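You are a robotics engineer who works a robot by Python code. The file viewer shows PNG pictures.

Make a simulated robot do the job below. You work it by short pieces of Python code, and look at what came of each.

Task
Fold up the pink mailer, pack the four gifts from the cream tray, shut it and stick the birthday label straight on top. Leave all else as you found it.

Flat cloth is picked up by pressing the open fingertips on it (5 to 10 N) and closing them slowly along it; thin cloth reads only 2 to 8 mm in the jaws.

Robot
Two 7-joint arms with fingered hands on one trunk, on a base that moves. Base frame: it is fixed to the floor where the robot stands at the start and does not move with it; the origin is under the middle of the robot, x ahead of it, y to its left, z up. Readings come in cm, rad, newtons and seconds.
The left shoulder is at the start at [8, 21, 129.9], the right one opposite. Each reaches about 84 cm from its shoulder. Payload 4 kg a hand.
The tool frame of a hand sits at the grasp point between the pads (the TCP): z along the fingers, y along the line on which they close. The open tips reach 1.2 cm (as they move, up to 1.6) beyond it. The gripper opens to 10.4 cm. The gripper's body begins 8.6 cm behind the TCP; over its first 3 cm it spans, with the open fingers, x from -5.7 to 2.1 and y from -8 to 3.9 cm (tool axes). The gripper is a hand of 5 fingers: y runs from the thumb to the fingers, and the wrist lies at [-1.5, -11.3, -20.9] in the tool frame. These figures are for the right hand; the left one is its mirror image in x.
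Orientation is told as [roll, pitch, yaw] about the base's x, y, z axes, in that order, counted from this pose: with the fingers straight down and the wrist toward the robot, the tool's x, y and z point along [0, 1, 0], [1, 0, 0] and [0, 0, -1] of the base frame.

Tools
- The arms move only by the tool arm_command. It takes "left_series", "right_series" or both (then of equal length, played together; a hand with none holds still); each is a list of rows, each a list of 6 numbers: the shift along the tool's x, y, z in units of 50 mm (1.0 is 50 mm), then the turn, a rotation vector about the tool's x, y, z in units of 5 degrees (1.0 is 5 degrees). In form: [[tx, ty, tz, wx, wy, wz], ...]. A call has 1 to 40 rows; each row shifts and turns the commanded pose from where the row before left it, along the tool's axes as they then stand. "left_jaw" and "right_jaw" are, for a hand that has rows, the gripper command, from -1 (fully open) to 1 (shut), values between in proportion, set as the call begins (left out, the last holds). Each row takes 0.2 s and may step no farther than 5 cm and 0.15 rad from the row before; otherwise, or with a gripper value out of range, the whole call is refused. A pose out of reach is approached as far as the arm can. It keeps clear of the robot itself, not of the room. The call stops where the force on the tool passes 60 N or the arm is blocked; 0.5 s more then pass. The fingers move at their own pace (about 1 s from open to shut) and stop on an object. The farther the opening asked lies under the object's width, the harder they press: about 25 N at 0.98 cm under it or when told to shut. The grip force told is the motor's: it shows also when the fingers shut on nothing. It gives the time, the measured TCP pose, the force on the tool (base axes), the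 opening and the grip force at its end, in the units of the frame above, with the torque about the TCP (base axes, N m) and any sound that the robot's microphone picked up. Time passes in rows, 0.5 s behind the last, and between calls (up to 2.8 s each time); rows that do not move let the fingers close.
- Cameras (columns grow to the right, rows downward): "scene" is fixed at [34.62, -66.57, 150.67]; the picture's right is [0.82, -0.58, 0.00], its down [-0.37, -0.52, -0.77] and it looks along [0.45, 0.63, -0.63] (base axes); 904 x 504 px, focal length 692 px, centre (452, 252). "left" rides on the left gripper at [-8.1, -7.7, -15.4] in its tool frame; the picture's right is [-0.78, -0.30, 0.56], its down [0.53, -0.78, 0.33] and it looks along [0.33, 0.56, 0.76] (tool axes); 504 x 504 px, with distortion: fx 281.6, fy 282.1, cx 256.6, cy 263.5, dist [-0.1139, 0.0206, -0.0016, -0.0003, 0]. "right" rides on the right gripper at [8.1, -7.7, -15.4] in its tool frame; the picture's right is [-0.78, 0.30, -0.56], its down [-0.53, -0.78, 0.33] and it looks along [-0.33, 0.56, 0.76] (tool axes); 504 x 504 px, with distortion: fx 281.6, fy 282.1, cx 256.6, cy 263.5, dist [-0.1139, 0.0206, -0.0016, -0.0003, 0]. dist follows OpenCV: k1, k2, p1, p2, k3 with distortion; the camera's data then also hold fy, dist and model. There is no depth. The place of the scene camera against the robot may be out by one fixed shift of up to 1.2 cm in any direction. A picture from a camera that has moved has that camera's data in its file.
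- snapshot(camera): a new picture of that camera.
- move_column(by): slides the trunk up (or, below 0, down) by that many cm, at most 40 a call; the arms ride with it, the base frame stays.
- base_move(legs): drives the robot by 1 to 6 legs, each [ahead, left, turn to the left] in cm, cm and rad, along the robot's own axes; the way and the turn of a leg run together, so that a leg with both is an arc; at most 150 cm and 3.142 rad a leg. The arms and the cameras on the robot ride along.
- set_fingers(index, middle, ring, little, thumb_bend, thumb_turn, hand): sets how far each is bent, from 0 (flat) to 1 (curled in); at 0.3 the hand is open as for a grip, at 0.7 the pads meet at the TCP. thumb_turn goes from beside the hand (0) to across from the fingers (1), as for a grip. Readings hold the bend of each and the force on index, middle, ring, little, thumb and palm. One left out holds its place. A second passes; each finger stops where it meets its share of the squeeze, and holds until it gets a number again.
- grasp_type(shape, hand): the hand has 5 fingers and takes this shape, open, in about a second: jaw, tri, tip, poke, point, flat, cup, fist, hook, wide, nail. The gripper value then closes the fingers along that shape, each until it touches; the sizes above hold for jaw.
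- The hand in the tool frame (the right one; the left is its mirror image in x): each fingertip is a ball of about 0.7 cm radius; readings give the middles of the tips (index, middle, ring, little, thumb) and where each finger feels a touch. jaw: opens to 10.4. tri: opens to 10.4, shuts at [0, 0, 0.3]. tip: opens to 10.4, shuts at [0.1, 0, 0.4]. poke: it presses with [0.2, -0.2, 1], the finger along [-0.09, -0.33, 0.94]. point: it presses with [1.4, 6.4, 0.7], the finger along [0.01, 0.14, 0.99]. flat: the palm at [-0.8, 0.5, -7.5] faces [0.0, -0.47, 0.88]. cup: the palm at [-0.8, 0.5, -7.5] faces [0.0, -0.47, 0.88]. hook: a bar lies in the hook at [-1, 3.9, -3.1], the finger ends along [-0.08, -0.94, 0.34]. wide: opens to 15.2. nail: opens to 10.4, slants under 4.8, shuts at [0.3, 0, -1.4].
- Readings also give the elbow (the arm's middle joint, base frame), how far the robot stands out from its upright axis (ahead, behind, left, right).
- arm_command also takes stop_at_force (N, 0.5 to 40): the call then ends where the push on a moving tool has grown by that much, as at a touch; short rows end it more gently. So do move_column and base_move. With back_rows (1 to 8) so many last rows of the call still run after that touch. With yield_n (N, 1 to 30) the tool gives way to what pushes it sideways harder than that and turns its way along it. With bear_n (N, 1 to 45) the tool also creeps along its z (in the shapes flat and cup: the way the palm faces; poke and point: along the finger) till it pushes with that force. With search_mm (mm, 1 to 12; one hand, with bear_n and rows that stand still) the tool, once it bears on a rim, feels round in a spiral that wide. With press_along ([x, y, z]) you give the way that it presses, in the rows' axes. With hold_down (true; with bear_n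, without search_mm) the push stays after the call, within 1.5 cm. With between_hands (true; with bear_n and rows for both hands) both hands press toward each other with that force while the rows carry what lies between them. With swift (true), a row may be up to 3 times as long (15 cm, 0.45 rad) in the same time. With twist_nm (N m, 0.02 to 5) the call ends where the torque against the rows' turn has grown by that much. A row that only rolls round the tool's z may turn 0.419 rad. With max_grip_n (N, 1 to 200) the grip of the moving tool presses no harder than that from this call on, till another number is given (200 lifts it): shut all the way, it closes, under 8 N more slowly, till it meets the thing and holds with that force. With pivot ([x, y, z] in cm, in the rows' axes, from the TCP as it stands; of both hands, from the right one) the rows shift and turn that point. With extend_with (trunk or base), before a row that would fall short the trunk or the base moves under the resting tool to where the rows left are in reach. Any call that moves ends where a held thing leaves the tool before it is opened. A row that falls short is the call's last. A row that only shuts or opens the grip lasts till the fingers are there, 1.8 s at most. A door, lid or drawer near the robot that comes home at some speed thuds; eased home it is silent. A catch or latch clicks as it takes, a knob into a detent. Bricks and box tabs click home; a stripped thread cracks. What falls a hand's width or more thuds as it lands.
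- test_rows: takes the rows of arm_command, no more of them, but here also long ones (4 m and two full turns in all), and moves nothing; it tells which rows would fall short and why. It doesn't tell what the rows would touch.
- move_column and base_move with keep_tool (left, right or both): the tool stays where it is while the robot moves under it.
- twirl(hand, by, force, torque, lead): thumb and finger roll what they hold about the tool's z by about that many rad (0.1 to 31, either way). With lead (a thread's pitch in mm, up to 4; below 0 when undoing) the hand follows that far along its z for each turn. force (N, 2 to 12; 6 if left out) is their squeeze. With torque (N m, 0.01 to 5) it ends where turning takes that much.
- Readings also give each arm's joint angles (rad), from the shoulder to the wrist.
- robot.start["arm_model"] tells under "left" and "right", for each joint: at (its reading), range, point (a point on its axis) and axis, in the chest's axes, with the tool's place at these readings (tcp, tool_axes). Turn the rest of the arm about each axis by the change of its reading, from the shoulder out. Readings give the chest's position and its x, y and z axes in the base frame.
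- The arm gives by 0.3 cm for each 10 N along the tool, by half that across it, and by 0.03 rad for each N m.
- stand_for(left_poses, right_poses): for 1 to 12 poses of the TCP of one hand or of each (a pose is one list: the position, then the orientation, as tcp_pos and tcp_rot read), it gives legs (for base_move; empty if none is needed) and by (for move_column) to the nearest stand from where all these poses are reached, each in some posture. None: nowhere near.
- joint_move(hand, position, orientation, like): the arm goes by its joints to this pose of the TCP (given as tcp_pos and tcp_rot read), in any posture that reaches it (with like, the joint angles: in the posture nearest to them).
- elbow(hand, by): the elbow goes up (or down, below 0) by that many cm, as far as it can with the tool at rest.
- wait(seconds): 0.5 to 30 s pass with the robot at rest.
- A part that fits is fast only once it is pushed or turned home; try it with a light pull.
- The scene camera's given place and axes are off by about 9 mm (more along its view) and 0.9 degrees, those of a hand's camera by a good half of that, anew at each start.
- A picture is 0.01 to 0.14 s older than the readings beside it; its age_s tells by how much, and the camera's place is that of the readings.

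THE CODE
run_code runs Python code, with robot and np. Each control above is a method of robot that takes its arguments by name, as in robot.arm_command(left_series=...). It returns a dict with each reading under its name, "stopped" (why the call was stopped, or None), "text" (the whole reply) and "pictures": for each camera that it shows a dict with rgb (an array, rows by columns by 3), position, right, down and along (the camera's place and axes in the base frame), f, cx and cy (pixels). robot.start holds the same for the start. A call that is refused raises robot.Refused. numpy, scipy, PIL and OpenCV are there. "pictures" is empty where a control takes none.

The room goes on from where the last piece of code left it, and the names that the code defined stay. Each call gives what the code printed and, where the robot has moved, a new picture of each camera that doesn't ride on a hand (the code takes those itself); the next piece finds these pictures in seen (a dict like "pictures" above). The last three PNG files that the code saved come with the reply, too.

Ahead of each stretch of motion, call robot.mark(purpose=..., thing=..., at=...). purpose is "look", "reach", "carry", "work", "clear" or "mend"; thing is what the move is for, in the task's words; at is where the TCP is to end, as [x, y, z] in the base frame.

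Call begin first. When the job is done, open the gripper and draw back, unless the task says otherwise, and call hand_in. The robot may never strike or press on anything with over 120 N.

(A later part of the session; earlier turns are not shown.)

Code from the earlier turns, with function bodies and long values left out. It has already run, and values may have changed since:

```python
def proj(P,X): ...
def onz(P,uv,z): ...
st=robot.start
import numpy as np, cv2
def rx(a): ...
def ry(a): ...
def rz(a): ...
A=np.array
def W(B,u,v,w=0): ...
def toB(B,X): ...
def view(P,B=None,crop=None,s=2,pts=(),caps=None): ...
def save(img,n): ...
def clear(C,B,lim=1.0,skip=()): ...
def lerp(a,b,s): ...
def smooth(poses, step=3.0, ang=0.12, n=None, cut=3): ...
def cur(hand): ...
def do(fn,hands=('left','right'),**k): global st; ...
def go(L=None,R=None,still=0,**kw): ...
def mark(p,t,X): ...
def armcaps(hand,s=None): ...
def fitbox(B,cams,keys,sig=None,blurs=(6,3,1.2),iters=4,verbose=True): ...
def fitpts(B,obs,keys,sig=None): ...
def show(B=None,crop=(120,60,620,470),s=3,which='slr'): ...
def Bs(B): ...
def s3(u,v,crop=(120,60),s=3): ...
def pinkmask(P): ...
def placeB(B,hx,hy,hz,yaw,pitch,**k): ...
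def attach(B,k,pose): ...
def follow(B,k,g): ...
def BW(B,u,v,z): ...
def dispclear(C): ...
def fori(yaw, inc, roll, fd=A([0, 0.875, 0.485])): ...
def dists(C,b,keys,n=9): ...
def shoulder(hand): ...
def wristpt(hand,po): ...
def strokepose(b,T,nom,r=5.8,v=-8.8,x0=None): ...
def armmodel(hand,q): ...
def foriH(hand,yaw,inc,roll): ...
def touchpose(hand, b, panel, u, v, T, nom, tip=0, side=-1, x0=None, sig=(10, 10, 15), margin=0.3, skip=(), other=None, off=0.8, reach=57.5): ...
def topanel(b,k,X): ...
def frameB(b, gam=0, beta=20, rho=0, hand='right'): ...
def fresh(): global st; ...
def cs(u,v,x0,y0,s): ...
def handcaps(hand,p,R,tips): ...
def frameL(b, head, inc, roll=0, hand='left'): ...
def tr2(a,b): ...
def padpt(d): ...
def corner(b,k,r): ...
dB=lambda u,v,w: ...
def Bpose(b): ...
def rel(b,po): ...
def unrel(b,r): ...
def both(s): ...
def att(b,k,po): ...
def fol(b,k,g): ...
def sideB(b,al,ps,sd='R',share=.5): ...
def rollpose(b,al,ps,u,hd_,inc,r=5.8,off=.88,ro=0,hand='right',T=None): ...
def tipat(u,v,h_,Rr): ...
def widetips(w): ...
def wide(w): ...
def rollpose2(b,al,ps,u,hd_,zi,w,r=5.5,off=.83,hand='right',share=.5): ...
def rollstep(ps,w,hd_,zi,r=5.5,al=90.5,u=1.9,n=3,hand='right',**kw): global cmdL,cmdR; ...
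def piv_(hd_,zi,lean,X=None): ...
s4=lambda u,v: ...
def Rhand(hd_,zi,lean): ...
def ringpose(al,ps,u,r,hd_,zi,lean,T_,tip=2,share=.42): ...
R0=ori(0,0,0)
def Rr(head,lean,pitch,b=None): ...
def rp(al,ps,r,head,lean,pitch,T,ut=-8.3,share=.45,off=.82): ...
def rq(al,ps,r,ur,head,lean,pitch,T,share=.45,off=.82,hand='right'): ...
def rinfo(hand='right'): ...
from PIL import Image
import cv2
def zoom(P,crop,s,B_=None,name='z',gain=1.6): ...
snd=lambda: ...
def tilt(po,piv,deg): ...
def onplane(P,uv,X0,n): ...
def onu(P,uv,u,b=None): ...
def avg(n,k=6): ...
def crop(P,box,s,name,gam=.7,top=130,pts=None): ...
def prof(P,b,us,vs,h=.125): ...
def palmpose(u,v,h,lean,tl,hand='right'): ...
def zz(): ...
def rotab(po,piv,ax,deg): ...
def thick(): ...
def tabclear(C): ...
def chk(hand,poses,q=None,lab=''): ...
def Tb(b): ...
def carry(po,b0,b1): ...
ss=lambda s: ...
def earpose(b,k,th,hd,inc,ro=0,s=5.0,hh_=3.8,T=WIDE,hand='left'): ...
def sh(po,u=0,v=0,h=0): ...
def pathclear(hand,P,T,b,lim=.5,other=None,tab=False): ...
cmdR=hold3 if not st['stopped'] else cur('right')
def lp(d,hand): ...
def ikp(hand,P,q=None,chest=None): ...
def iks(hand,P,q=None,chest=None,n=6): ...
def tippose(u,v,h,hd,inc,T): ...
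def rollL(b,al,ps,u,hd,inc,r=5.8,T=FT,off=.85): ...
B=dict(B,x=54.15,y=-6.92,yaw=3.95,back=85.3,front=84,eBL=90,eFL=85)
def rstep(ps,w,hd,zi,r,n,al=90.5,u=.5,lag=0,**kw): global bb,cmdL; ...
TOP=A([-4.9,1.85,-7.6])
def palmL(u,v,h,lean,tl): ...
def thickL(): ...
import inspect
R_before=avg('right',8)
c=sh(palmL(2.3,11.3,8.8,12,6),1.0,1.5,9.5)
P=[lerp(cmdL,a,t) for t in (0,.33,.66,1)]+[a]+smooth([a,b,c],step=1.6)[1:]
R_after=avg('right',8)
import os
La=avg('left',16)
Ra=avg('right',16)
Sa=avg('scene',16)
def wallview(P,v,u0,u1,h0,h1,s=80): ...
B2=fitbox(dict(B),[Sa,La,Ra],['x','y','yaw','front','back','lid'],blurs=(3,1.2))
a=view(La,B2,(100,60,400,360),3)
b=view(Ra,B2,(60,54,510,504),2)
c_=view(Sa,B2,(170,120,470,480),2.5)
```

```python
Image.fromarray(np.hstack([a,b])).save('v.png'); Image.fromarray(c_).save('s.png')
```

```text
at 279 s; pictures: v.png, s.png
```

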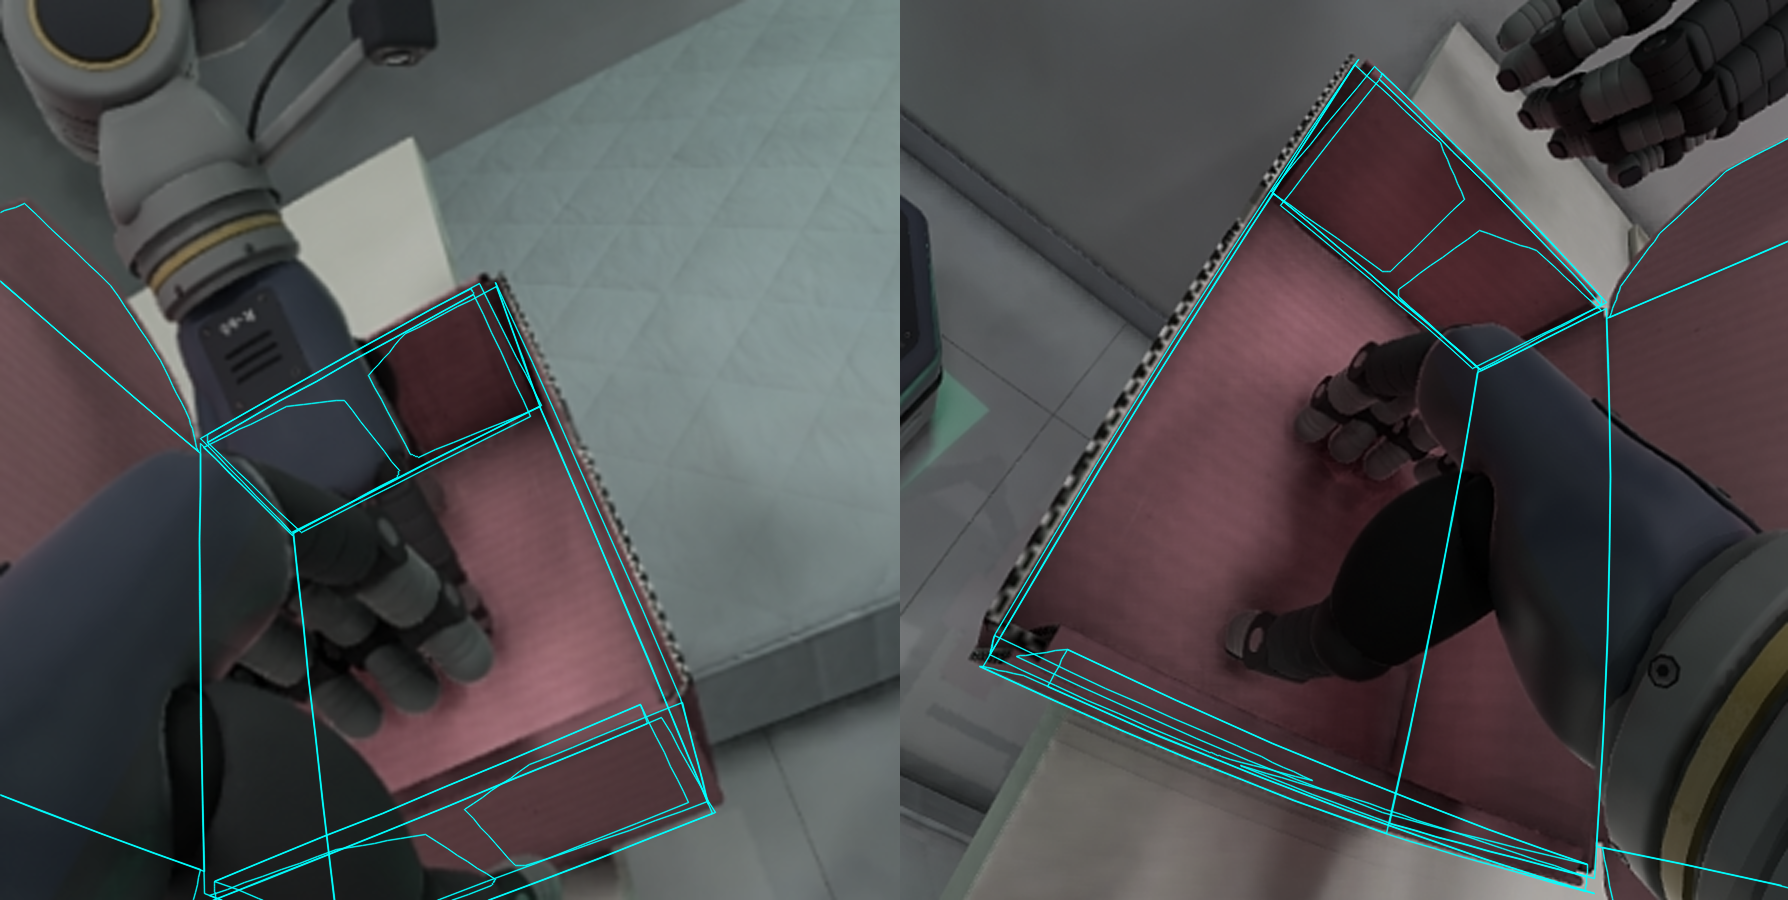

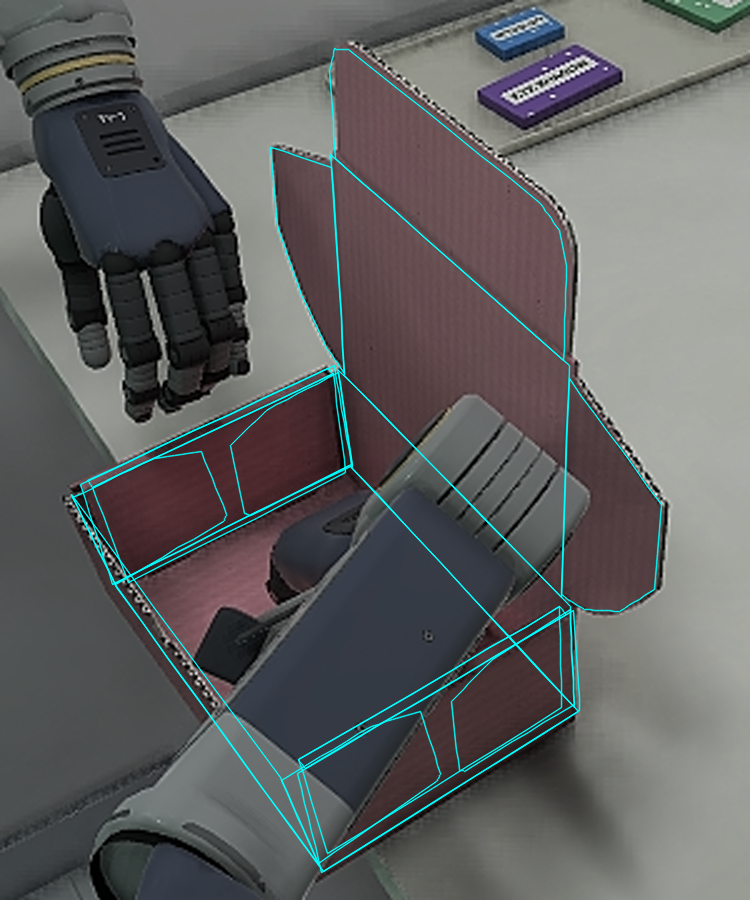

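```python
B.update(x=54.1,y=-6.65,yaw=3.6,front=85,back=86.5,lid=-1)
def palmR(u,v,h,lean,tl):
    R=rz(B['yaw'])@ry(lean)@rx(tl)@rz(89)@R0; return (W(B,u,-v,h)-R@TOP,R)
tg=palmR(2.3,11.0,8.9,16,10)
print(toB(B,tg[0]))
w0=cmdR; w1=sh(cmdR,-.3,0,3); 
m1=lerp(cmdR,tg,.3); w2=(W(B,-1.6,-4.0,11.5),m1[1])
m2=lerp(cmdR,tg,.85); w3=(W(B,-3.4,-11.0,12.0),m2[1])
w4=sh(tg,0.4,-.1,4.5)
PR=smooth([w0,w1,w2,w3,w4,tg],step=2.0)
print(len(PR)); iks('right',PR)
CL=handcaps('left',*cur('left'),widetips(4.5))
for w in (7,4.2):
    print(w,pathclear('right',PR[2:],widetips(w),B,.8,other=CL))
for i,po in enumerate(PR): print(i,np.round(toB(B,po[0]),1),clear(handcaps('right',*po,widetips(max(4.2,7-i*.5))),B,.6))
```

```text
[ -4.59 -11.42   2.77]
17
  0 e 0.02 q [ 0.63  1.27 -1.57  1.19  1.88 -1.19 -1.23] elb [ 32. -39. 103.] wr [ 56. -22. 100.]
  2 e 0.0 q [ 0.65  1.31 -1.55  1.23  1.9  -1.22 -1.18] elb [ 32. -40. 104.] wr [ 56. -22. 102.]
  4 e 0.0 q [ 0.65  1.36 -1.5   1.24  1.95 -1.29 -1.13] elb [ 32. -40. 105.] wr [ 56. -22. 106.]
  6 e 0.0 q [ 0.65  1.41 -1.44  1.24  2.01 -1.37 -1.09] elb [ 32. -40. 106.] wr [ 57. -23. 109.]
  8 e 0.0 q [ 0.7   1.41 -1.41  1.18  2.08 -1.48 -1.11] elb [ 31. -42. 106.] wr [ 57. -27. 109.]
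  10 e 0.0 q [ 0.76  1.39 -1.41  1.11  2.14 -1.57 -1.17] elb [ 30. -43. 106.] wr [ 58. -31. 108.]
  12 e 0.0 q [ 0.77  1.32 -1.44  1.06  2.14 -1.58 -1.22] elb [ 30. -43. 104.] wr [ 58. -33. 104.]
  14 e 0.0 q [ 0.77  1.26 -1.48  1.03  2.11 -1.55 -1.28] elb [ 29. -42. 102.] wr [ 58. -33. 100.]
  16 e 0.01 q [ 0.77  1.23 -1.5   1.01  2.1  -1.53 -1.31] elb [ 29. -42. 101.] wr [ 58. -33.  98.]
  max err 0.02 elb y -43.0 -39.0 elb z 101.0 q6 -1.59 q4 1.01 1.24 q5 1.88 2.15 q7 -1.31 -1.09
7 {'other': (5.9, 'mid1', 'mid1', 4), 'eBR': (0.15, 'lit1', 14), 'oR': (-0.63, 'lit1', 14), 'sR': (-0.78, 'lit1', 14), 'iR': (-0.78, 'lit1', 14)}
4.2 {'other': (6.4, 'mid1', 'mid1', 4), 'sR': (-0.87, 'lit1', 14), 'iR': (-0.88, 'lit1', 14), 'eBR': (0.02, 'lit1', 14), 'oR': (-0.74, 'lit1', 14)}
0 [-0.6 -4.1  0.5] [('base', 'thumb3', -0.83), ('table', 'idx3', -0.72)]
1 [-0.7 -4.1  1.3] [('base', 'mid3', -0.24), ('table', 'mid3', -0.03)]
2 [-0.9 -4.1  3.1] []
3 [-1.  -4.1  4.9] []
4 [-1.2 -4.   6.7] []
5 [-1.3 -4.   8.5] []
6 [-1.5 -4.1 10.3] []
7 [-1.9 -5.3 11.5] []
8 [-2.4 -7.  11.7] []
9 [-2.8 -8.7 11.8] []
10 [ -3.3 -10.4  11.6] []
11 [ -3.7 -11.2  10.1] []
12 [ -4.  -11.4   8.3] []
13 [ -4.2 -11.5   6.5] []
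14 [ -4.4 -11.5   4.7] []
15 [ -4.5 -11.4   3.4] [('eBR', 'lit1', 0.54), ('oR', 'lit1', -0.17), ('sR', 'lit1', -0.44), ('iR', 'lit1', -0.44)]
16 [ -4.6 -11.4   2.8] [('eBR', 'lit1', 0.02), ('oR', 'lit1', -0.74), ('sR', 'lit1', -0.87), ('iR', 'lit1', -0.88)]
at 279 s; pictures: none, as the robot has not moved
```

```python
tg=palmR(2.3,11.0,9.9,16,10)
m1=lerp(cmdR,tg,.3); w2=(W(B,-1.6,-4.0,11.5),m1[1])
m2=lerp(cmdR,tg,.85); w3=(W(B,-3.4,-11.0,12.0),m2[1])
w4=sh(tg,0.3,-.1,4.0)
PR=smooth([cmdR,sh(cmdR,-.3,0,3),w2,w3,w4,tg],step=2.0)
mark('reach','pink mailer: right wall',tg[0])
s=go(R=PR,right_jaw=wide(4.4),max_grip_n=26); cmdR=tg
rinfo('right'); snd()
```

```text
t 280.3 stopped: stopped in row 4 (right hand): the held thing left the tool; the commanded pose is now the measured one
  right p [53.49, -10.7, 81.24] rpy [ 0.9  0.2 94. ] F [-0.3, 0.9, -0.2] w 4.08 ff [0.0, 0.0, 0.1, 0.0, 0.1, 0.0] elb [32.07, -40.28, 103.22] q [ 0.65  1.31 -1.54  1.24  1.9  -1.23 -1.16]
  > right joints allow a turn about the tool's z of: [3.84, -1.92]
  > stopped in row 4 (right hand): the held thing left the tool; the commanded pose is now the measured one
  err right [ 3.25  7.63 -0.68] 18.3
right tips [[0.66, 2.85, 0.39], [-0.99, 2.94, 0.35], [-2.72, 2.97, 0.02], [-4.37, 3.19, -1.24], [-0.02, -2.96, 0.36]] ff [0.0, 0.0, 0.1, 0.0, 0.1, 0.0] grip 0.0
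  box [[-1.5, -1.2, 2.7], [0.1, -1.1, 2.7], [1.8, -1.0, 3.0], [3.5, -0.8, 4.3], [-0.8, -7.0, 2.7]] [-0.86 -4.    3.09]
[]
at 280 s; pictures: scene
```

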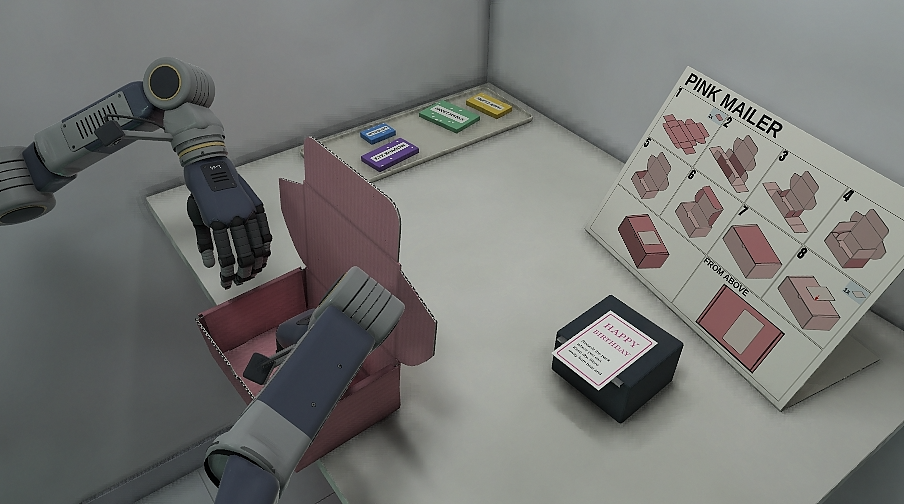

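```python
cmdR=cur('right'); cmdL=cur('left')
PR=smooth([cmdR,w2,w3,w4,tg],step=2.0)
print(pathclear('right',PR,widetips(4.2),B,.8))
s=go(R=PR); cmdR=tg
rinfo('right'); snd()
La=avg('left',6); crop(La,(170,90,330,250),6,'l.png',gam=.6,top=120)
```

```text
{'oR': (0.18, 'lit1', 14), 'sR': (-0.08, 'lit1', 14), 'iR': (-0.08, 'lit1', 14)}
t 283.6 stopped: None
  right p [50.28, -18.32, 81.77] rpy [16.4 -9.4 89.8] F [0.8, -0.1, -0.1] w 4.21 ff [0.0, 0.0, 0.0, 0.1, 0.0, 0.1] elb [29.1, -42.56, 101.39] q [ 0.78  1.24 -1.48  1.05  2.1  -1.54 -1.28]
  > right joints allow a turn about the tool's z of: [4.189, -0.873]
  err right [ 0.04  0.01 -0.15] 0.1
right tips [[0.67, 2.95, 0.44], [-0.99, 2.94, 0.35], [-2.72, 2.97, 0.02], [-4.37, 3.19, -1.24], [0.02, -2.97, 0.31]] ff [0.0, 0.0, 0.0, 0.1, 0.0, 0.1] grip 0.0
  box [[-5.1, -8.4, 3.9], [-3.5, -8.5, 3.5], [-1.7, -8.5, 3.3], [0.2, -8.6, 4.1], [-4.8, -14.3, 2.8]] [ -4.55 -11.41   3.62]
[]
at 284 s; pictures: scene, l.png
```

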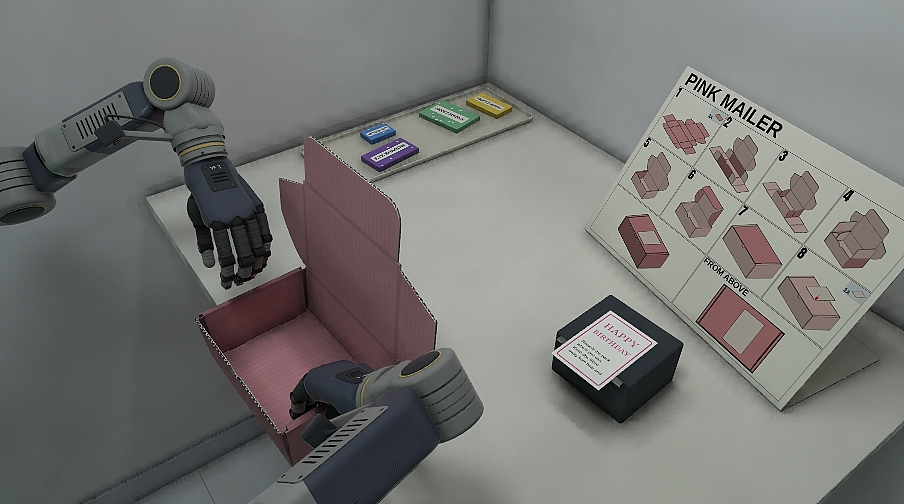

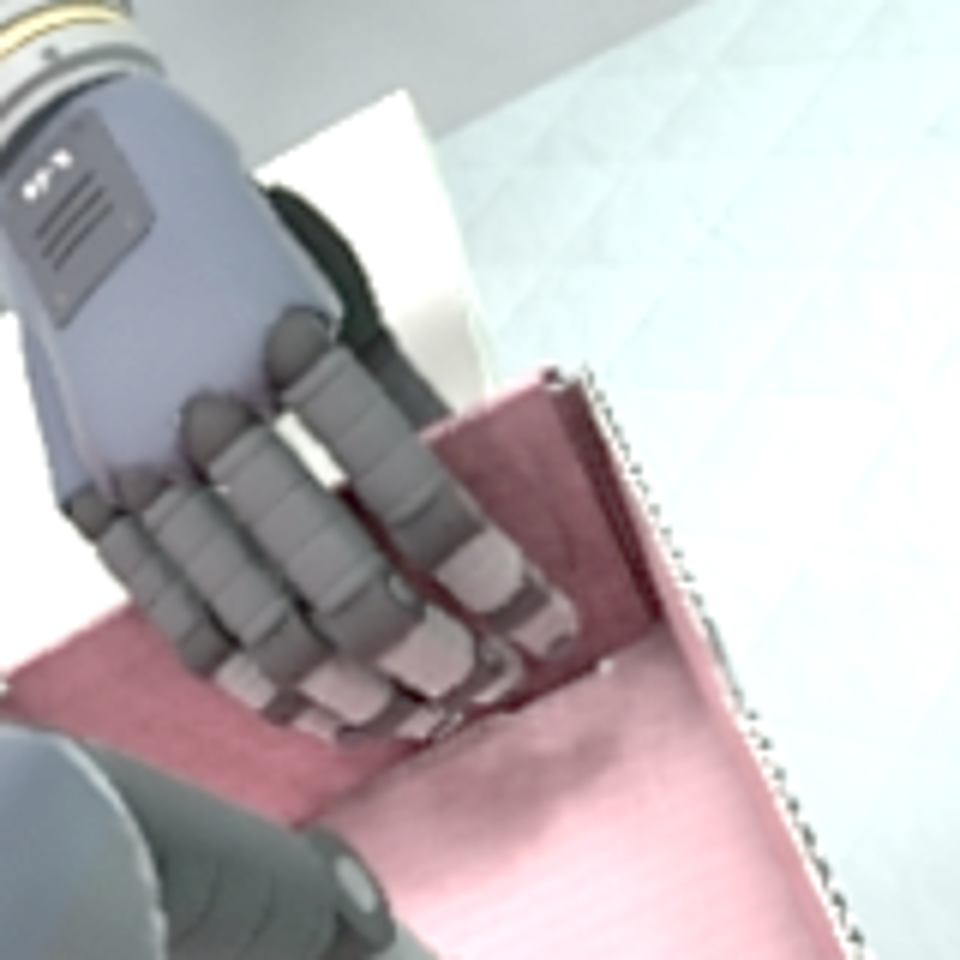

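```python
mark('work','pink mailer: right inner wall tabs',palmR(2.3,11.0,6.9,19.5,10)[0])
s=do('set_fingers',hands=('right',),hand='right',index=.76,middle=.76,ring=.76,little=.12,thumb_bend=.73)
def thickR():
    pm,Rm=cur('right'); return [None if t is None else np.round(toB(B,pm+Rm@A(t)),2).tolist() for t in st['right_touch']]
print(thickR()); rinfo('right'); snd(); print(st['right_bend'])
La=avg('left',6); crop(La,(170,90,330,250),6,'l.png',gam=.6,top=120)
```

```text
t 284.8 stopped: None
  right p [50.28, -18.31, 81.79] rpy [16.3 -9.2 89.9] F [-0.1, 0.2, -0.2] w 0.52 ff [10.7, 5.4, 3.9, 0.0, 19.3, 0.0] elb [28.92, -42.46, 101.57] q [ 0.78  1.25 -1.48  1.05  2.1  -1.54 -1.28]
  > left_mean force: [0.02, -0.06, 0.15]
  > right_mean force: [0.19, 0.15, 0.07]
  > right_touch: [[0.63, 0.58, 0.11], [-1.04, -0.12, -0.42], [-2.34, -0.67, -0.87], -, [0.27, -0.61, 0.45]]
[[-5.14, -10.8, 3.8], [-3.44, -11.61, 3.73], [-2.1, -12.25, 3.71], None, [-4.96, -11.92, 3.19]]
right tips [[0.48, 0.99, 0.06], [-1.37, 0.36, -0.42], [-2.59, -0.25, -1.04], [-4.79, 6.49, -2.34], [0.48, -0.98, 0.38]] ff [10.7, 5.4, 3.9, 0.0, 19.3, 0.0] grip 20.0
  box [[-5.0, -10.4, 3.9], [-3.1, -11.1, 3.7], [-1.8, -11.9, 3.9], [1.1, -5.5, 5.6], [-5.2, -12.3, 3.3]] [ -4.54 -11.4    3.64]
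[]
[0.7, 0.73, 0.75, 0.18, 0.71, 1.0]
at 285 s; pictures: scene, l.png
```

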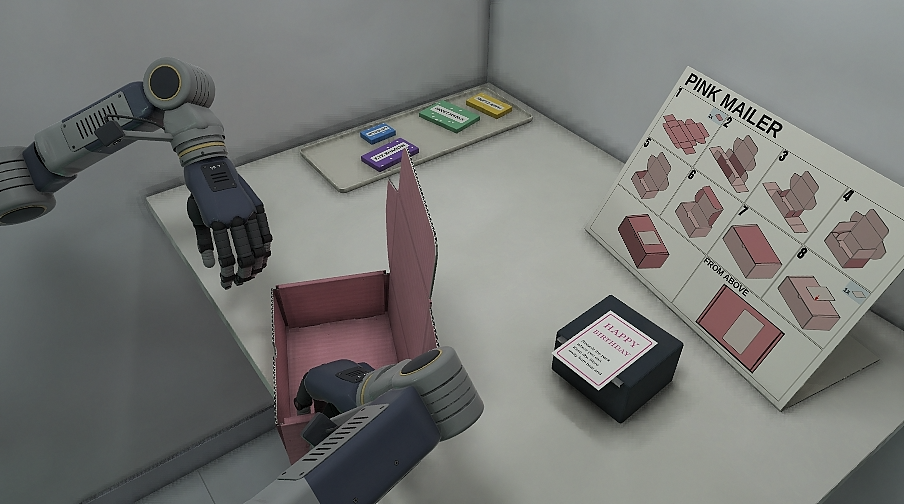

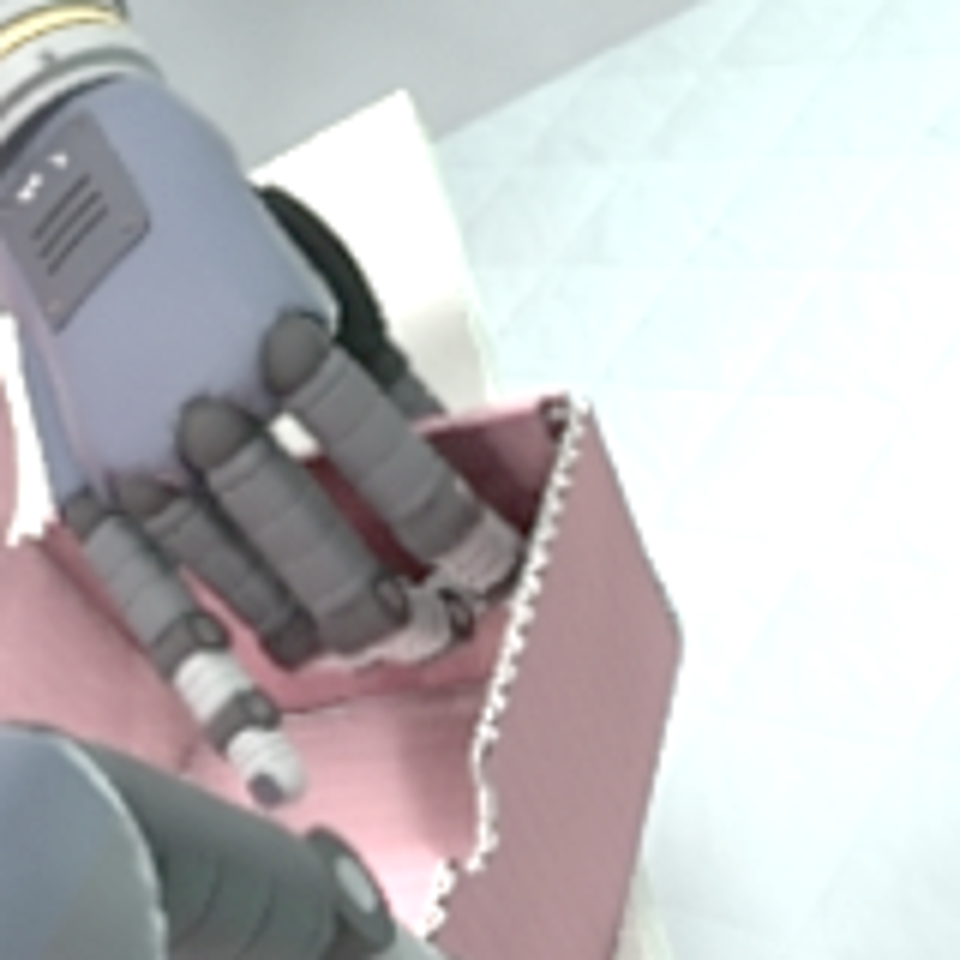

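```python
Sa=avg('scene',4); La=avg('left',4); Ra=avg('right',4)
b0=dict(B); piv=W(B,-5.05,-11.35); b0['yaw']=B['yaw']-26
c=piv-rz(b0['yaw'])@A([-5.05,-11.2,0]); b0['x'],b0['y']=c[0],c[1]
B2=fitbox(b0,[Sa,La],['x','y','yaw'],blurs=(6,3,1.2))
a=view(La,B2,(0,0,504,504),1.8); b=view(Ra,B2,(0,0,504,504),1.8); c_=view(Sa,B2,(170,120,520,480),2.5)
Image.fromarray(np.hstack([a,b])).save('v.png'); Image.fromarray(c_).save('s.png')
```

```text
fit {'x': (59.06, 0.03), 'y': (-9.92, 0.06), 'yaw': (-23.16, 0.16)} res 174.4
at 285 s; pictures: v.png, s.png
```

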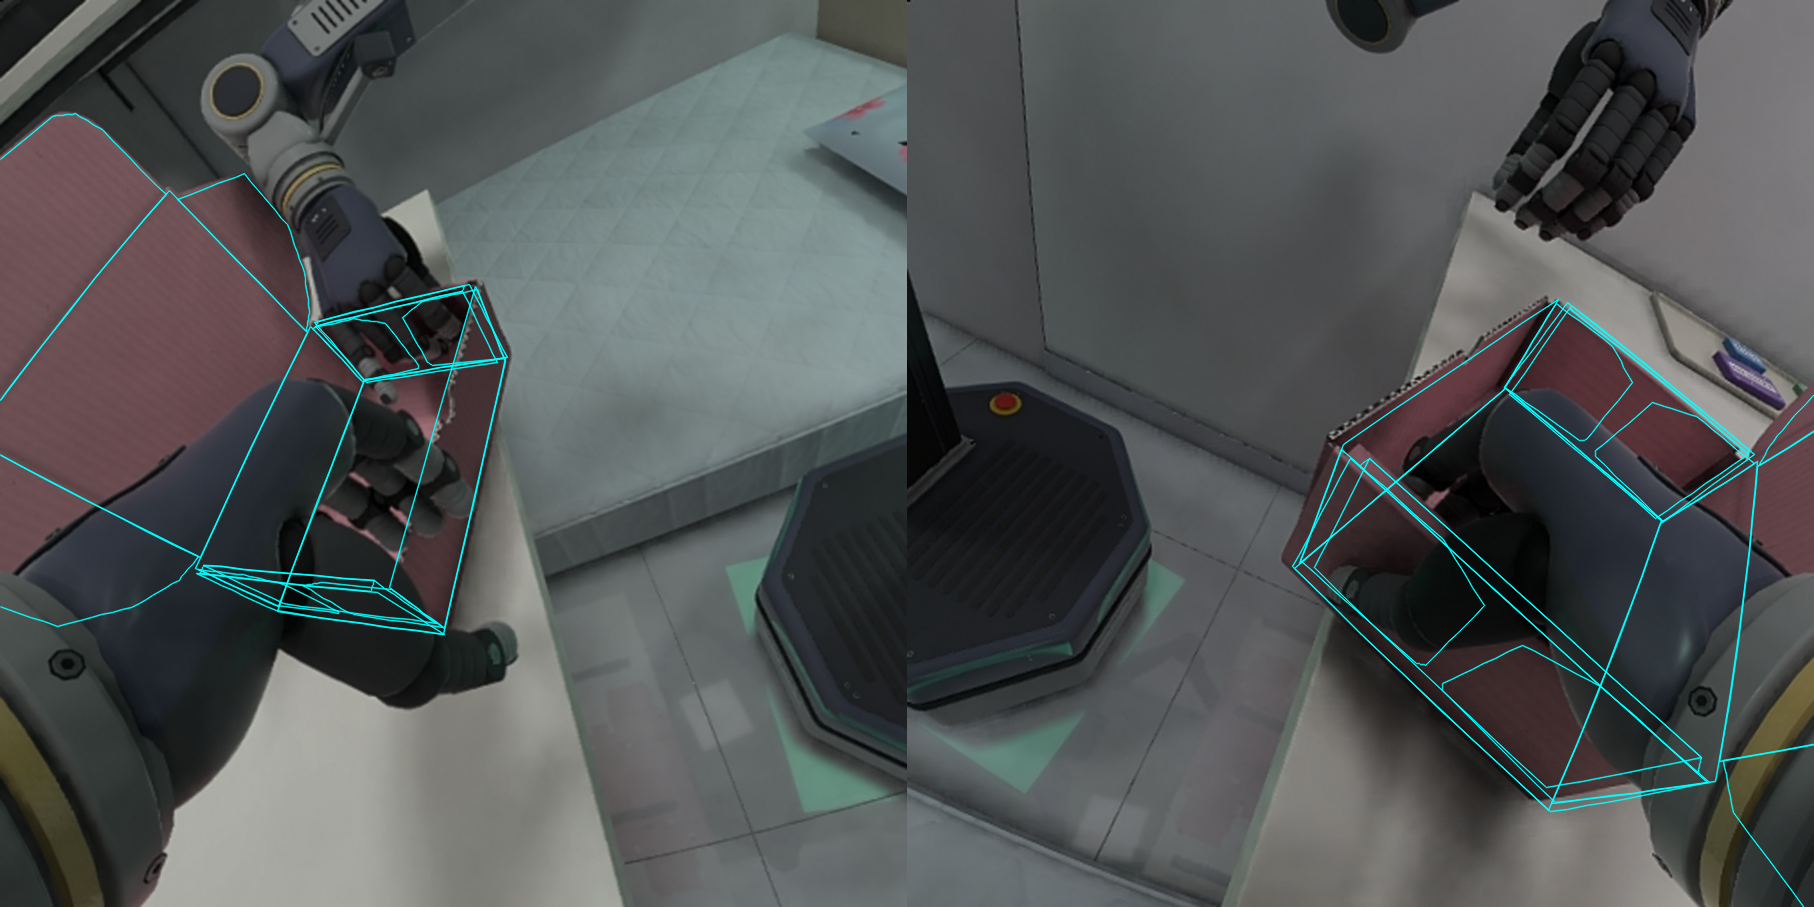

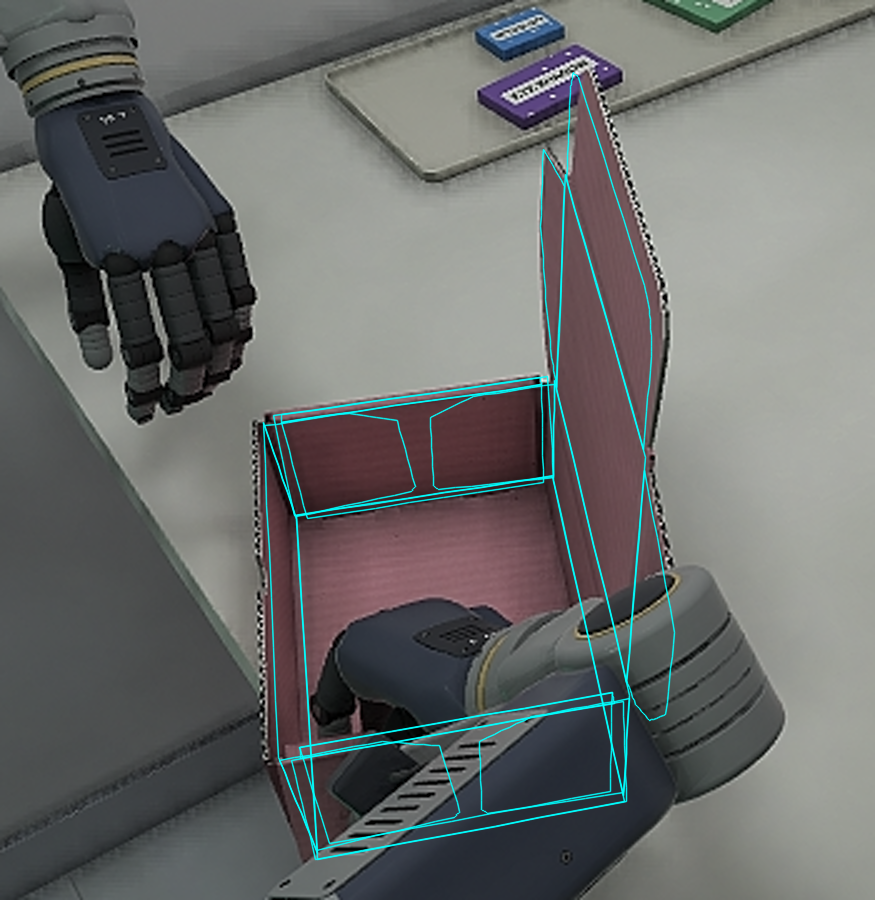

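```python
B.update(x=59.0,y=-9.9,yaw=-23.2)
crop(Ra,(0,100,200,440),3.4,'r.png',gam=.5,top=110)
for z in (15,20,25,30,35):
    print(z,[np.round(onz(Ra,A(p)/1.8,z),1).tolist() for p in [(972-907,443),(907-907,500),(1148-907,530),(1072-907,640),(1122-907,432),(1020-907,381)]])
print(robot.start['text'][:1500])
```

```text
15 [[-11.4, 14.2, 15.0], [-11.6, -0.2, 15.0], [24.2, 13.9, 15.0], [24.1, -8.2, 15.0], [8.5, 30.7, 15.0], [-14.8, 31.1, 15.0]]
20 [[-7.9, 11.6, 20.0], [-8.1, -2.0, 20.0], [25.5, 11.3, 20.0], [25.4, -9.5, 20.0], [10.9, 27.1, 20.0], [-11.1, 27.5, 20.0]]
25 [[-4.4, 8.9, 25.0], [-4.6, -3.7, 25.0], [26.9, 8.7, 25.0], [26.8, -10.7, 25.0], [13.2, 23.5, 25.0], [-7.4, 23.8, 25.0]]
30 [[-0.9, 6.3, 30.0], [-1.0, -5.5, 30.0], [28.3, 6.1, 30.0], [28.2, -12.0, 30.0], [15.5, 19.9, 30.0], [-3.7, 20.2, 30.0]]
35 [[2.7, 3.7, 35.0], [2.5, -7.2, 35.0], [29.6, 3.5, 35.0], [29.6, -13.3, 35.0], [17.8, 16.3, 35.0], [0.1, 16.6, 35.0]]
time_s: 0.0
left_tcp_pos: [55.54, 18.93, 103.12]
left_tcp_rot: [-0.001, 0.003, 0.001]
left_ft_force: [-0.2, -0.1, -0.1]
left_wrist_torque: [0.03, 0.0, -0.03]
left_gripper_width: 10.4
left_finger_force: 0.0
left_shape: jaw
left_bend: [0.3, 0.3, 0.3, 0.3, 0.3, 0.97]
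left_finger forces: [0.0, 0.1, 0.0, 0.0, 0.1, 0.0]
left_fingertips: [[-0.68, 5.82, 0.33], [1.11, 5.88, 0.43], [2.86, 6.12, -0.02], [4.28, 5.69, -1.89], [0.06, -5.91, 0.18]]
left_joint angles: [-0.003, 0.553, -0.017, 1.71, -0.003, -1.616, 0.019]
left_elbow: [22.3, 20.93, 103.21]
right_tcp_pos: [36.01, -23.03, 106.66]
right_tcp_rot: [-0.001, -0.001, -0.002]
right_ft_force: [-0.5, -0.1, 0.3]
right_wrist_torque: [-0.05, -0.02, 0.02]
right_gripper_width: 10.34
right_finger_force: 0.1
right_shape: jaw
right_bend: [0.3, 0.3, 0.3, 0.3, 0.3, 0.97]
right_finger forces: [0.0, 0.0, 0.0, 0.0, 0.0, 0.0]
right_fingertips: [[0.57, 5.79, 0.32], [-1.09, 5.96, 0.37], [-2.81, 5.9, 0.03], [-4.27, 5.68, -1.93], [0.03, -5.9, 0.24]]
right_joint angles: [0.264, 0.216, -0.054, 2.438, 0.15, -2.012, -0.098]
right_elbow: [12.17, -22.18, 100.36]
trunk travel left (down, up): [-67.4, 16.6]
robot x, y, heading: [-0.27, 0.17, 0.001]
stands out: [63.1, 27.0, 27.5, 29.3]
chest position: [0.26, 0.05, 129.86]
chest axes: [[1.0, 0.0, -0.0021], [0.0, 1.0, 0.0001], [0.0021, -0.0001, 1.0]]
at 285 s; pictures: r.png
```

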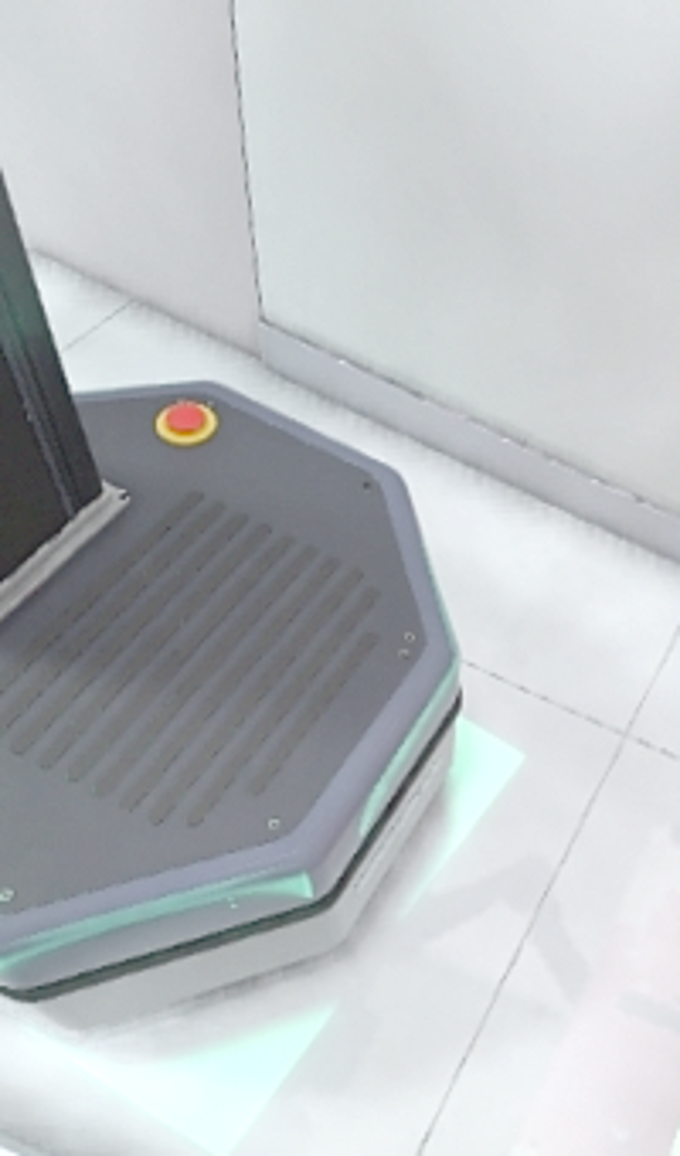

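```python
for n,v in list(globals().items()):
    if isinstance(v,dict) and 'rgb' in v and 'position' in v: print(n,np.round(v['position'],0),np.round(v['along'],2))
b1=dict(B,x=59.0,y=-4.0,yaw=1.0)
bs=[{**B,**{k:B[k]+(b1[k]-B[k])*t for k in('x','y','yaw')}} for t in (1-np.cos(np.linspace(0,np.pi,11)))/2]
PR=[carry(cmdR,B,b) for b in bs]
iks('right',PR); print(np.round(PR[-1][0],1), np.linalg.norm(wristpt('right',PR[-1])-shoulder('right')))
CL=handcaps('left',*cur('left'),widetips(4.5))
print([clear(CL,b,2.5) for b in bs[::2]])
print(clear(handcaps('right',*cur('right'),A(st['right_fingertips'])),B,1.5), clear(armcaps('right'),B,2))
```

```text
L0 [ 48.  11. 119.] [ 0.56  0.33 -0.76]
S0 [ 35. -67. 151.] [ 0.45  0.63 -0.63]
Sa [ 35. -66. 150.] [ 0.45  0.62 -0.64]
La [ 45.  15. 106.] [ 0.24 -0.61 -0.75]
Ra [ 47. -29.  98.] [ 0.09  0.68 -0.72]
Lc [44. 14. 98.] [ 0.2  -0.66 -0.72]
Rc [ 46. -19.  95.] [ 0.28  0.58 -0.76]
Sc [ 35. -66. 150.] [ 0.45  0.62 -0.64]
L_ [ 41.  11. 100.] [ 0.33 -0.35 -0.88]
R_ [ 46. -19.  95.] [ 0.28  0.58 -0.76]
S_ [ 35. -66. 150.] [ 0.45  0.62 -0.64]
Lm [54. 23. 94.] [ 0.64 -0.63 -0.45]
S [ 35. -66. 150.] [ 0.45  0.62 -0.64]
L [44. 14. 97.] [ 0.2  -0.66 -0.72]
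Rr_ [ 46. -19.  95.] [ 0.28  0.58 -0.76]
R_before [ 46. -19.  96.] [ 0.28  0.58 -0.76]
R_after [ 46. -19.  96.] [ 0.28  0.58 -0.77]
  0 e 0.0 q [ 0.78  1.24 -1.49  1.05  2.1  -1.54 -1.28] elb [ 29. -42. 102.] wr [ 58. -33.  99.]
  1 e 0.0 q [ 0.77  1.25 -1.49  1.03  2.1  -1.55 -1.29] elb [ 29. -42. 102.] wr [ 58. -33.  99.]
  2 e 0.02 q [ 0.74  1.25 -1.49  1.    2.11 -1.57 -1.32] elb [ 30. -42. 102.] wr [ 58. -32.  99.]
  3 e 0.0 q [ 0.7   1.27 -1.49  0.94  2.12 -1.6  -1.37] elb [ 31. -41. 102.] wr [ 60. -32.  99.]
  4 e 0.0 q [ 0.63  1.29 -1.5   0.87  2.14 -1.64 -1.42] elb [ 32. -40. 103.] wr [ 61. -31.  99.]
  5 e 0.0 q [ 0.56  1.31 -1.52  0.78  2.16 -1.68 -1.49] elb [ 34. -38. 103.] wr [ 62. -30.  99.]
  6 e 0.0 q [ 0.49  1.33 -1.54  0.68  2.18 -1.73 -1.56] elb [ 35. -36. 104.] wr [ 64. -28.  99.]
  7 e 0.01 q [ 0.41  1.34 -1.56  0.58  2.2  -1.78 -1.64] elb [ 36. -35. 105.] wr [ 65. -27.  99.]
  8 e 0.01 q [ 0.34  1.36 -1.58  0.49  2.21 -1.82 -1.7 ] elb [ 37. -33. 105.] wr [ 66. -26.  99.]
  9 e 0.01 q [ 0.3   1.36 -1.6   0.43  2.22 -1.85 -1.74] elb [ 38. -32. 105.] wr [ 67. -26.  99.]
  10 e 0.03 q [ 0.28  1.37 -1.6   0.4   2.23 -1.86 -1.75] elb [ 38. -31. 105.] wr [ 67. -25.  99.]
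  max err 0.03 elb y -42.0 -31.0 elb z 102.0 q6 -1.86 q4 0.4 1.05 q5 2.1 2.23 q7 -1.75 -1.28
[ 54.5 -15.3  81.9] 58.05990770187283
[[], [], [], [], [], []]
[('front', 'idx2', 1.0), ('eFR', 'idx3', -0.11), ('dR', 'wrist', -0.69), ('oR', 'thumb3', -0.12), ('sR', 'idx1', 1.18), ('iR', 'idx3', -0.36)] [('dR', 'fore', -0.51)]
at 285 s; pictures: none, as the robot has not moved
```

```python
p1=(cmdR[0]+A([2.2,0.6,0]),cmdR[1]); p2=(p1[0]+A([0,0,-1.9]),cmdR[1])
PR=[cmdR]+[lerp(cmdR,p1,t) for t in(.2,.55,.85,1)]+[lerp(p1,p2,t) for t in np.linspace(0,1,8)[1:]]
mark('work','pink mailer: right inner wall tabs',p2[0])
s=go(R=PR,still=2); cmdR=p2; B['x']+=2.2; B['y']+=.6
print(thickR()); rinfo('right'); snd(); print(st['right_bend'])
La=avg('left',6); crop(La,(150,110,310,270),6,'l.png',gam=.6,top=120)
```

```text
t 287.7 stopped: None
  right p [52.56, -17.64, 81.02] rpy [16.3 -9.6 90.3] F [0.3, -0.8, 21.6] w 0.46 ff [9.8, 8.0, 5.6, 0.0, 24.0, 0.0] elb [30.96, -40.3, 101.24] q [ 0.67  1.24 -1.45  0.89  2.09 -1.56 -1.34]
  > left_mean force: [0.02, 0.04, 0.06]
  > right_mean force: [0.44, -1.59, 23.09]
  > right_touch: [[0.77, 0.43, 0.03], [-0.62, -0.38, -0.2], [-2.08, -1.09, -0.83], -, [0.86, -0.7, 0.45]]
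  > right joints allow a turn about the tool's z of: [4.014, -0.698]
  err right [0.12 0.09 1.  ] 0.5
[[-5.5, -11.01, 3.13], [-3.91, -11.16, 2.82], [-2.17, -11.2, 2.9], None, [-5.27, -12.05, 2.57]]
right tips [[0.64, 0.82, -0.06], [-1.06, 0.16, -0.74], [-2.42, -0.7, -1.27], [-4.78, 6.61, -2.64], [1.0, -1.02, 0.37]] ff [9.8, 8.0, 5.6, 0.0, 24.0, 0.0] grip 24.3
  box [[-5.5, -10.6, 3.2], [-3.6, -10.5, 3.3], [-1.9, -10.7, 3.3], [-2.3, -3.1, 5.1], [-5.2, -12.4, 2.6]] [ -4.66 -11.07   2.87]
[]
[0.71, 0.75, 0.77, 0.16, 0.71, 0.97]
at 288 s; pictures: scene, l.png
```

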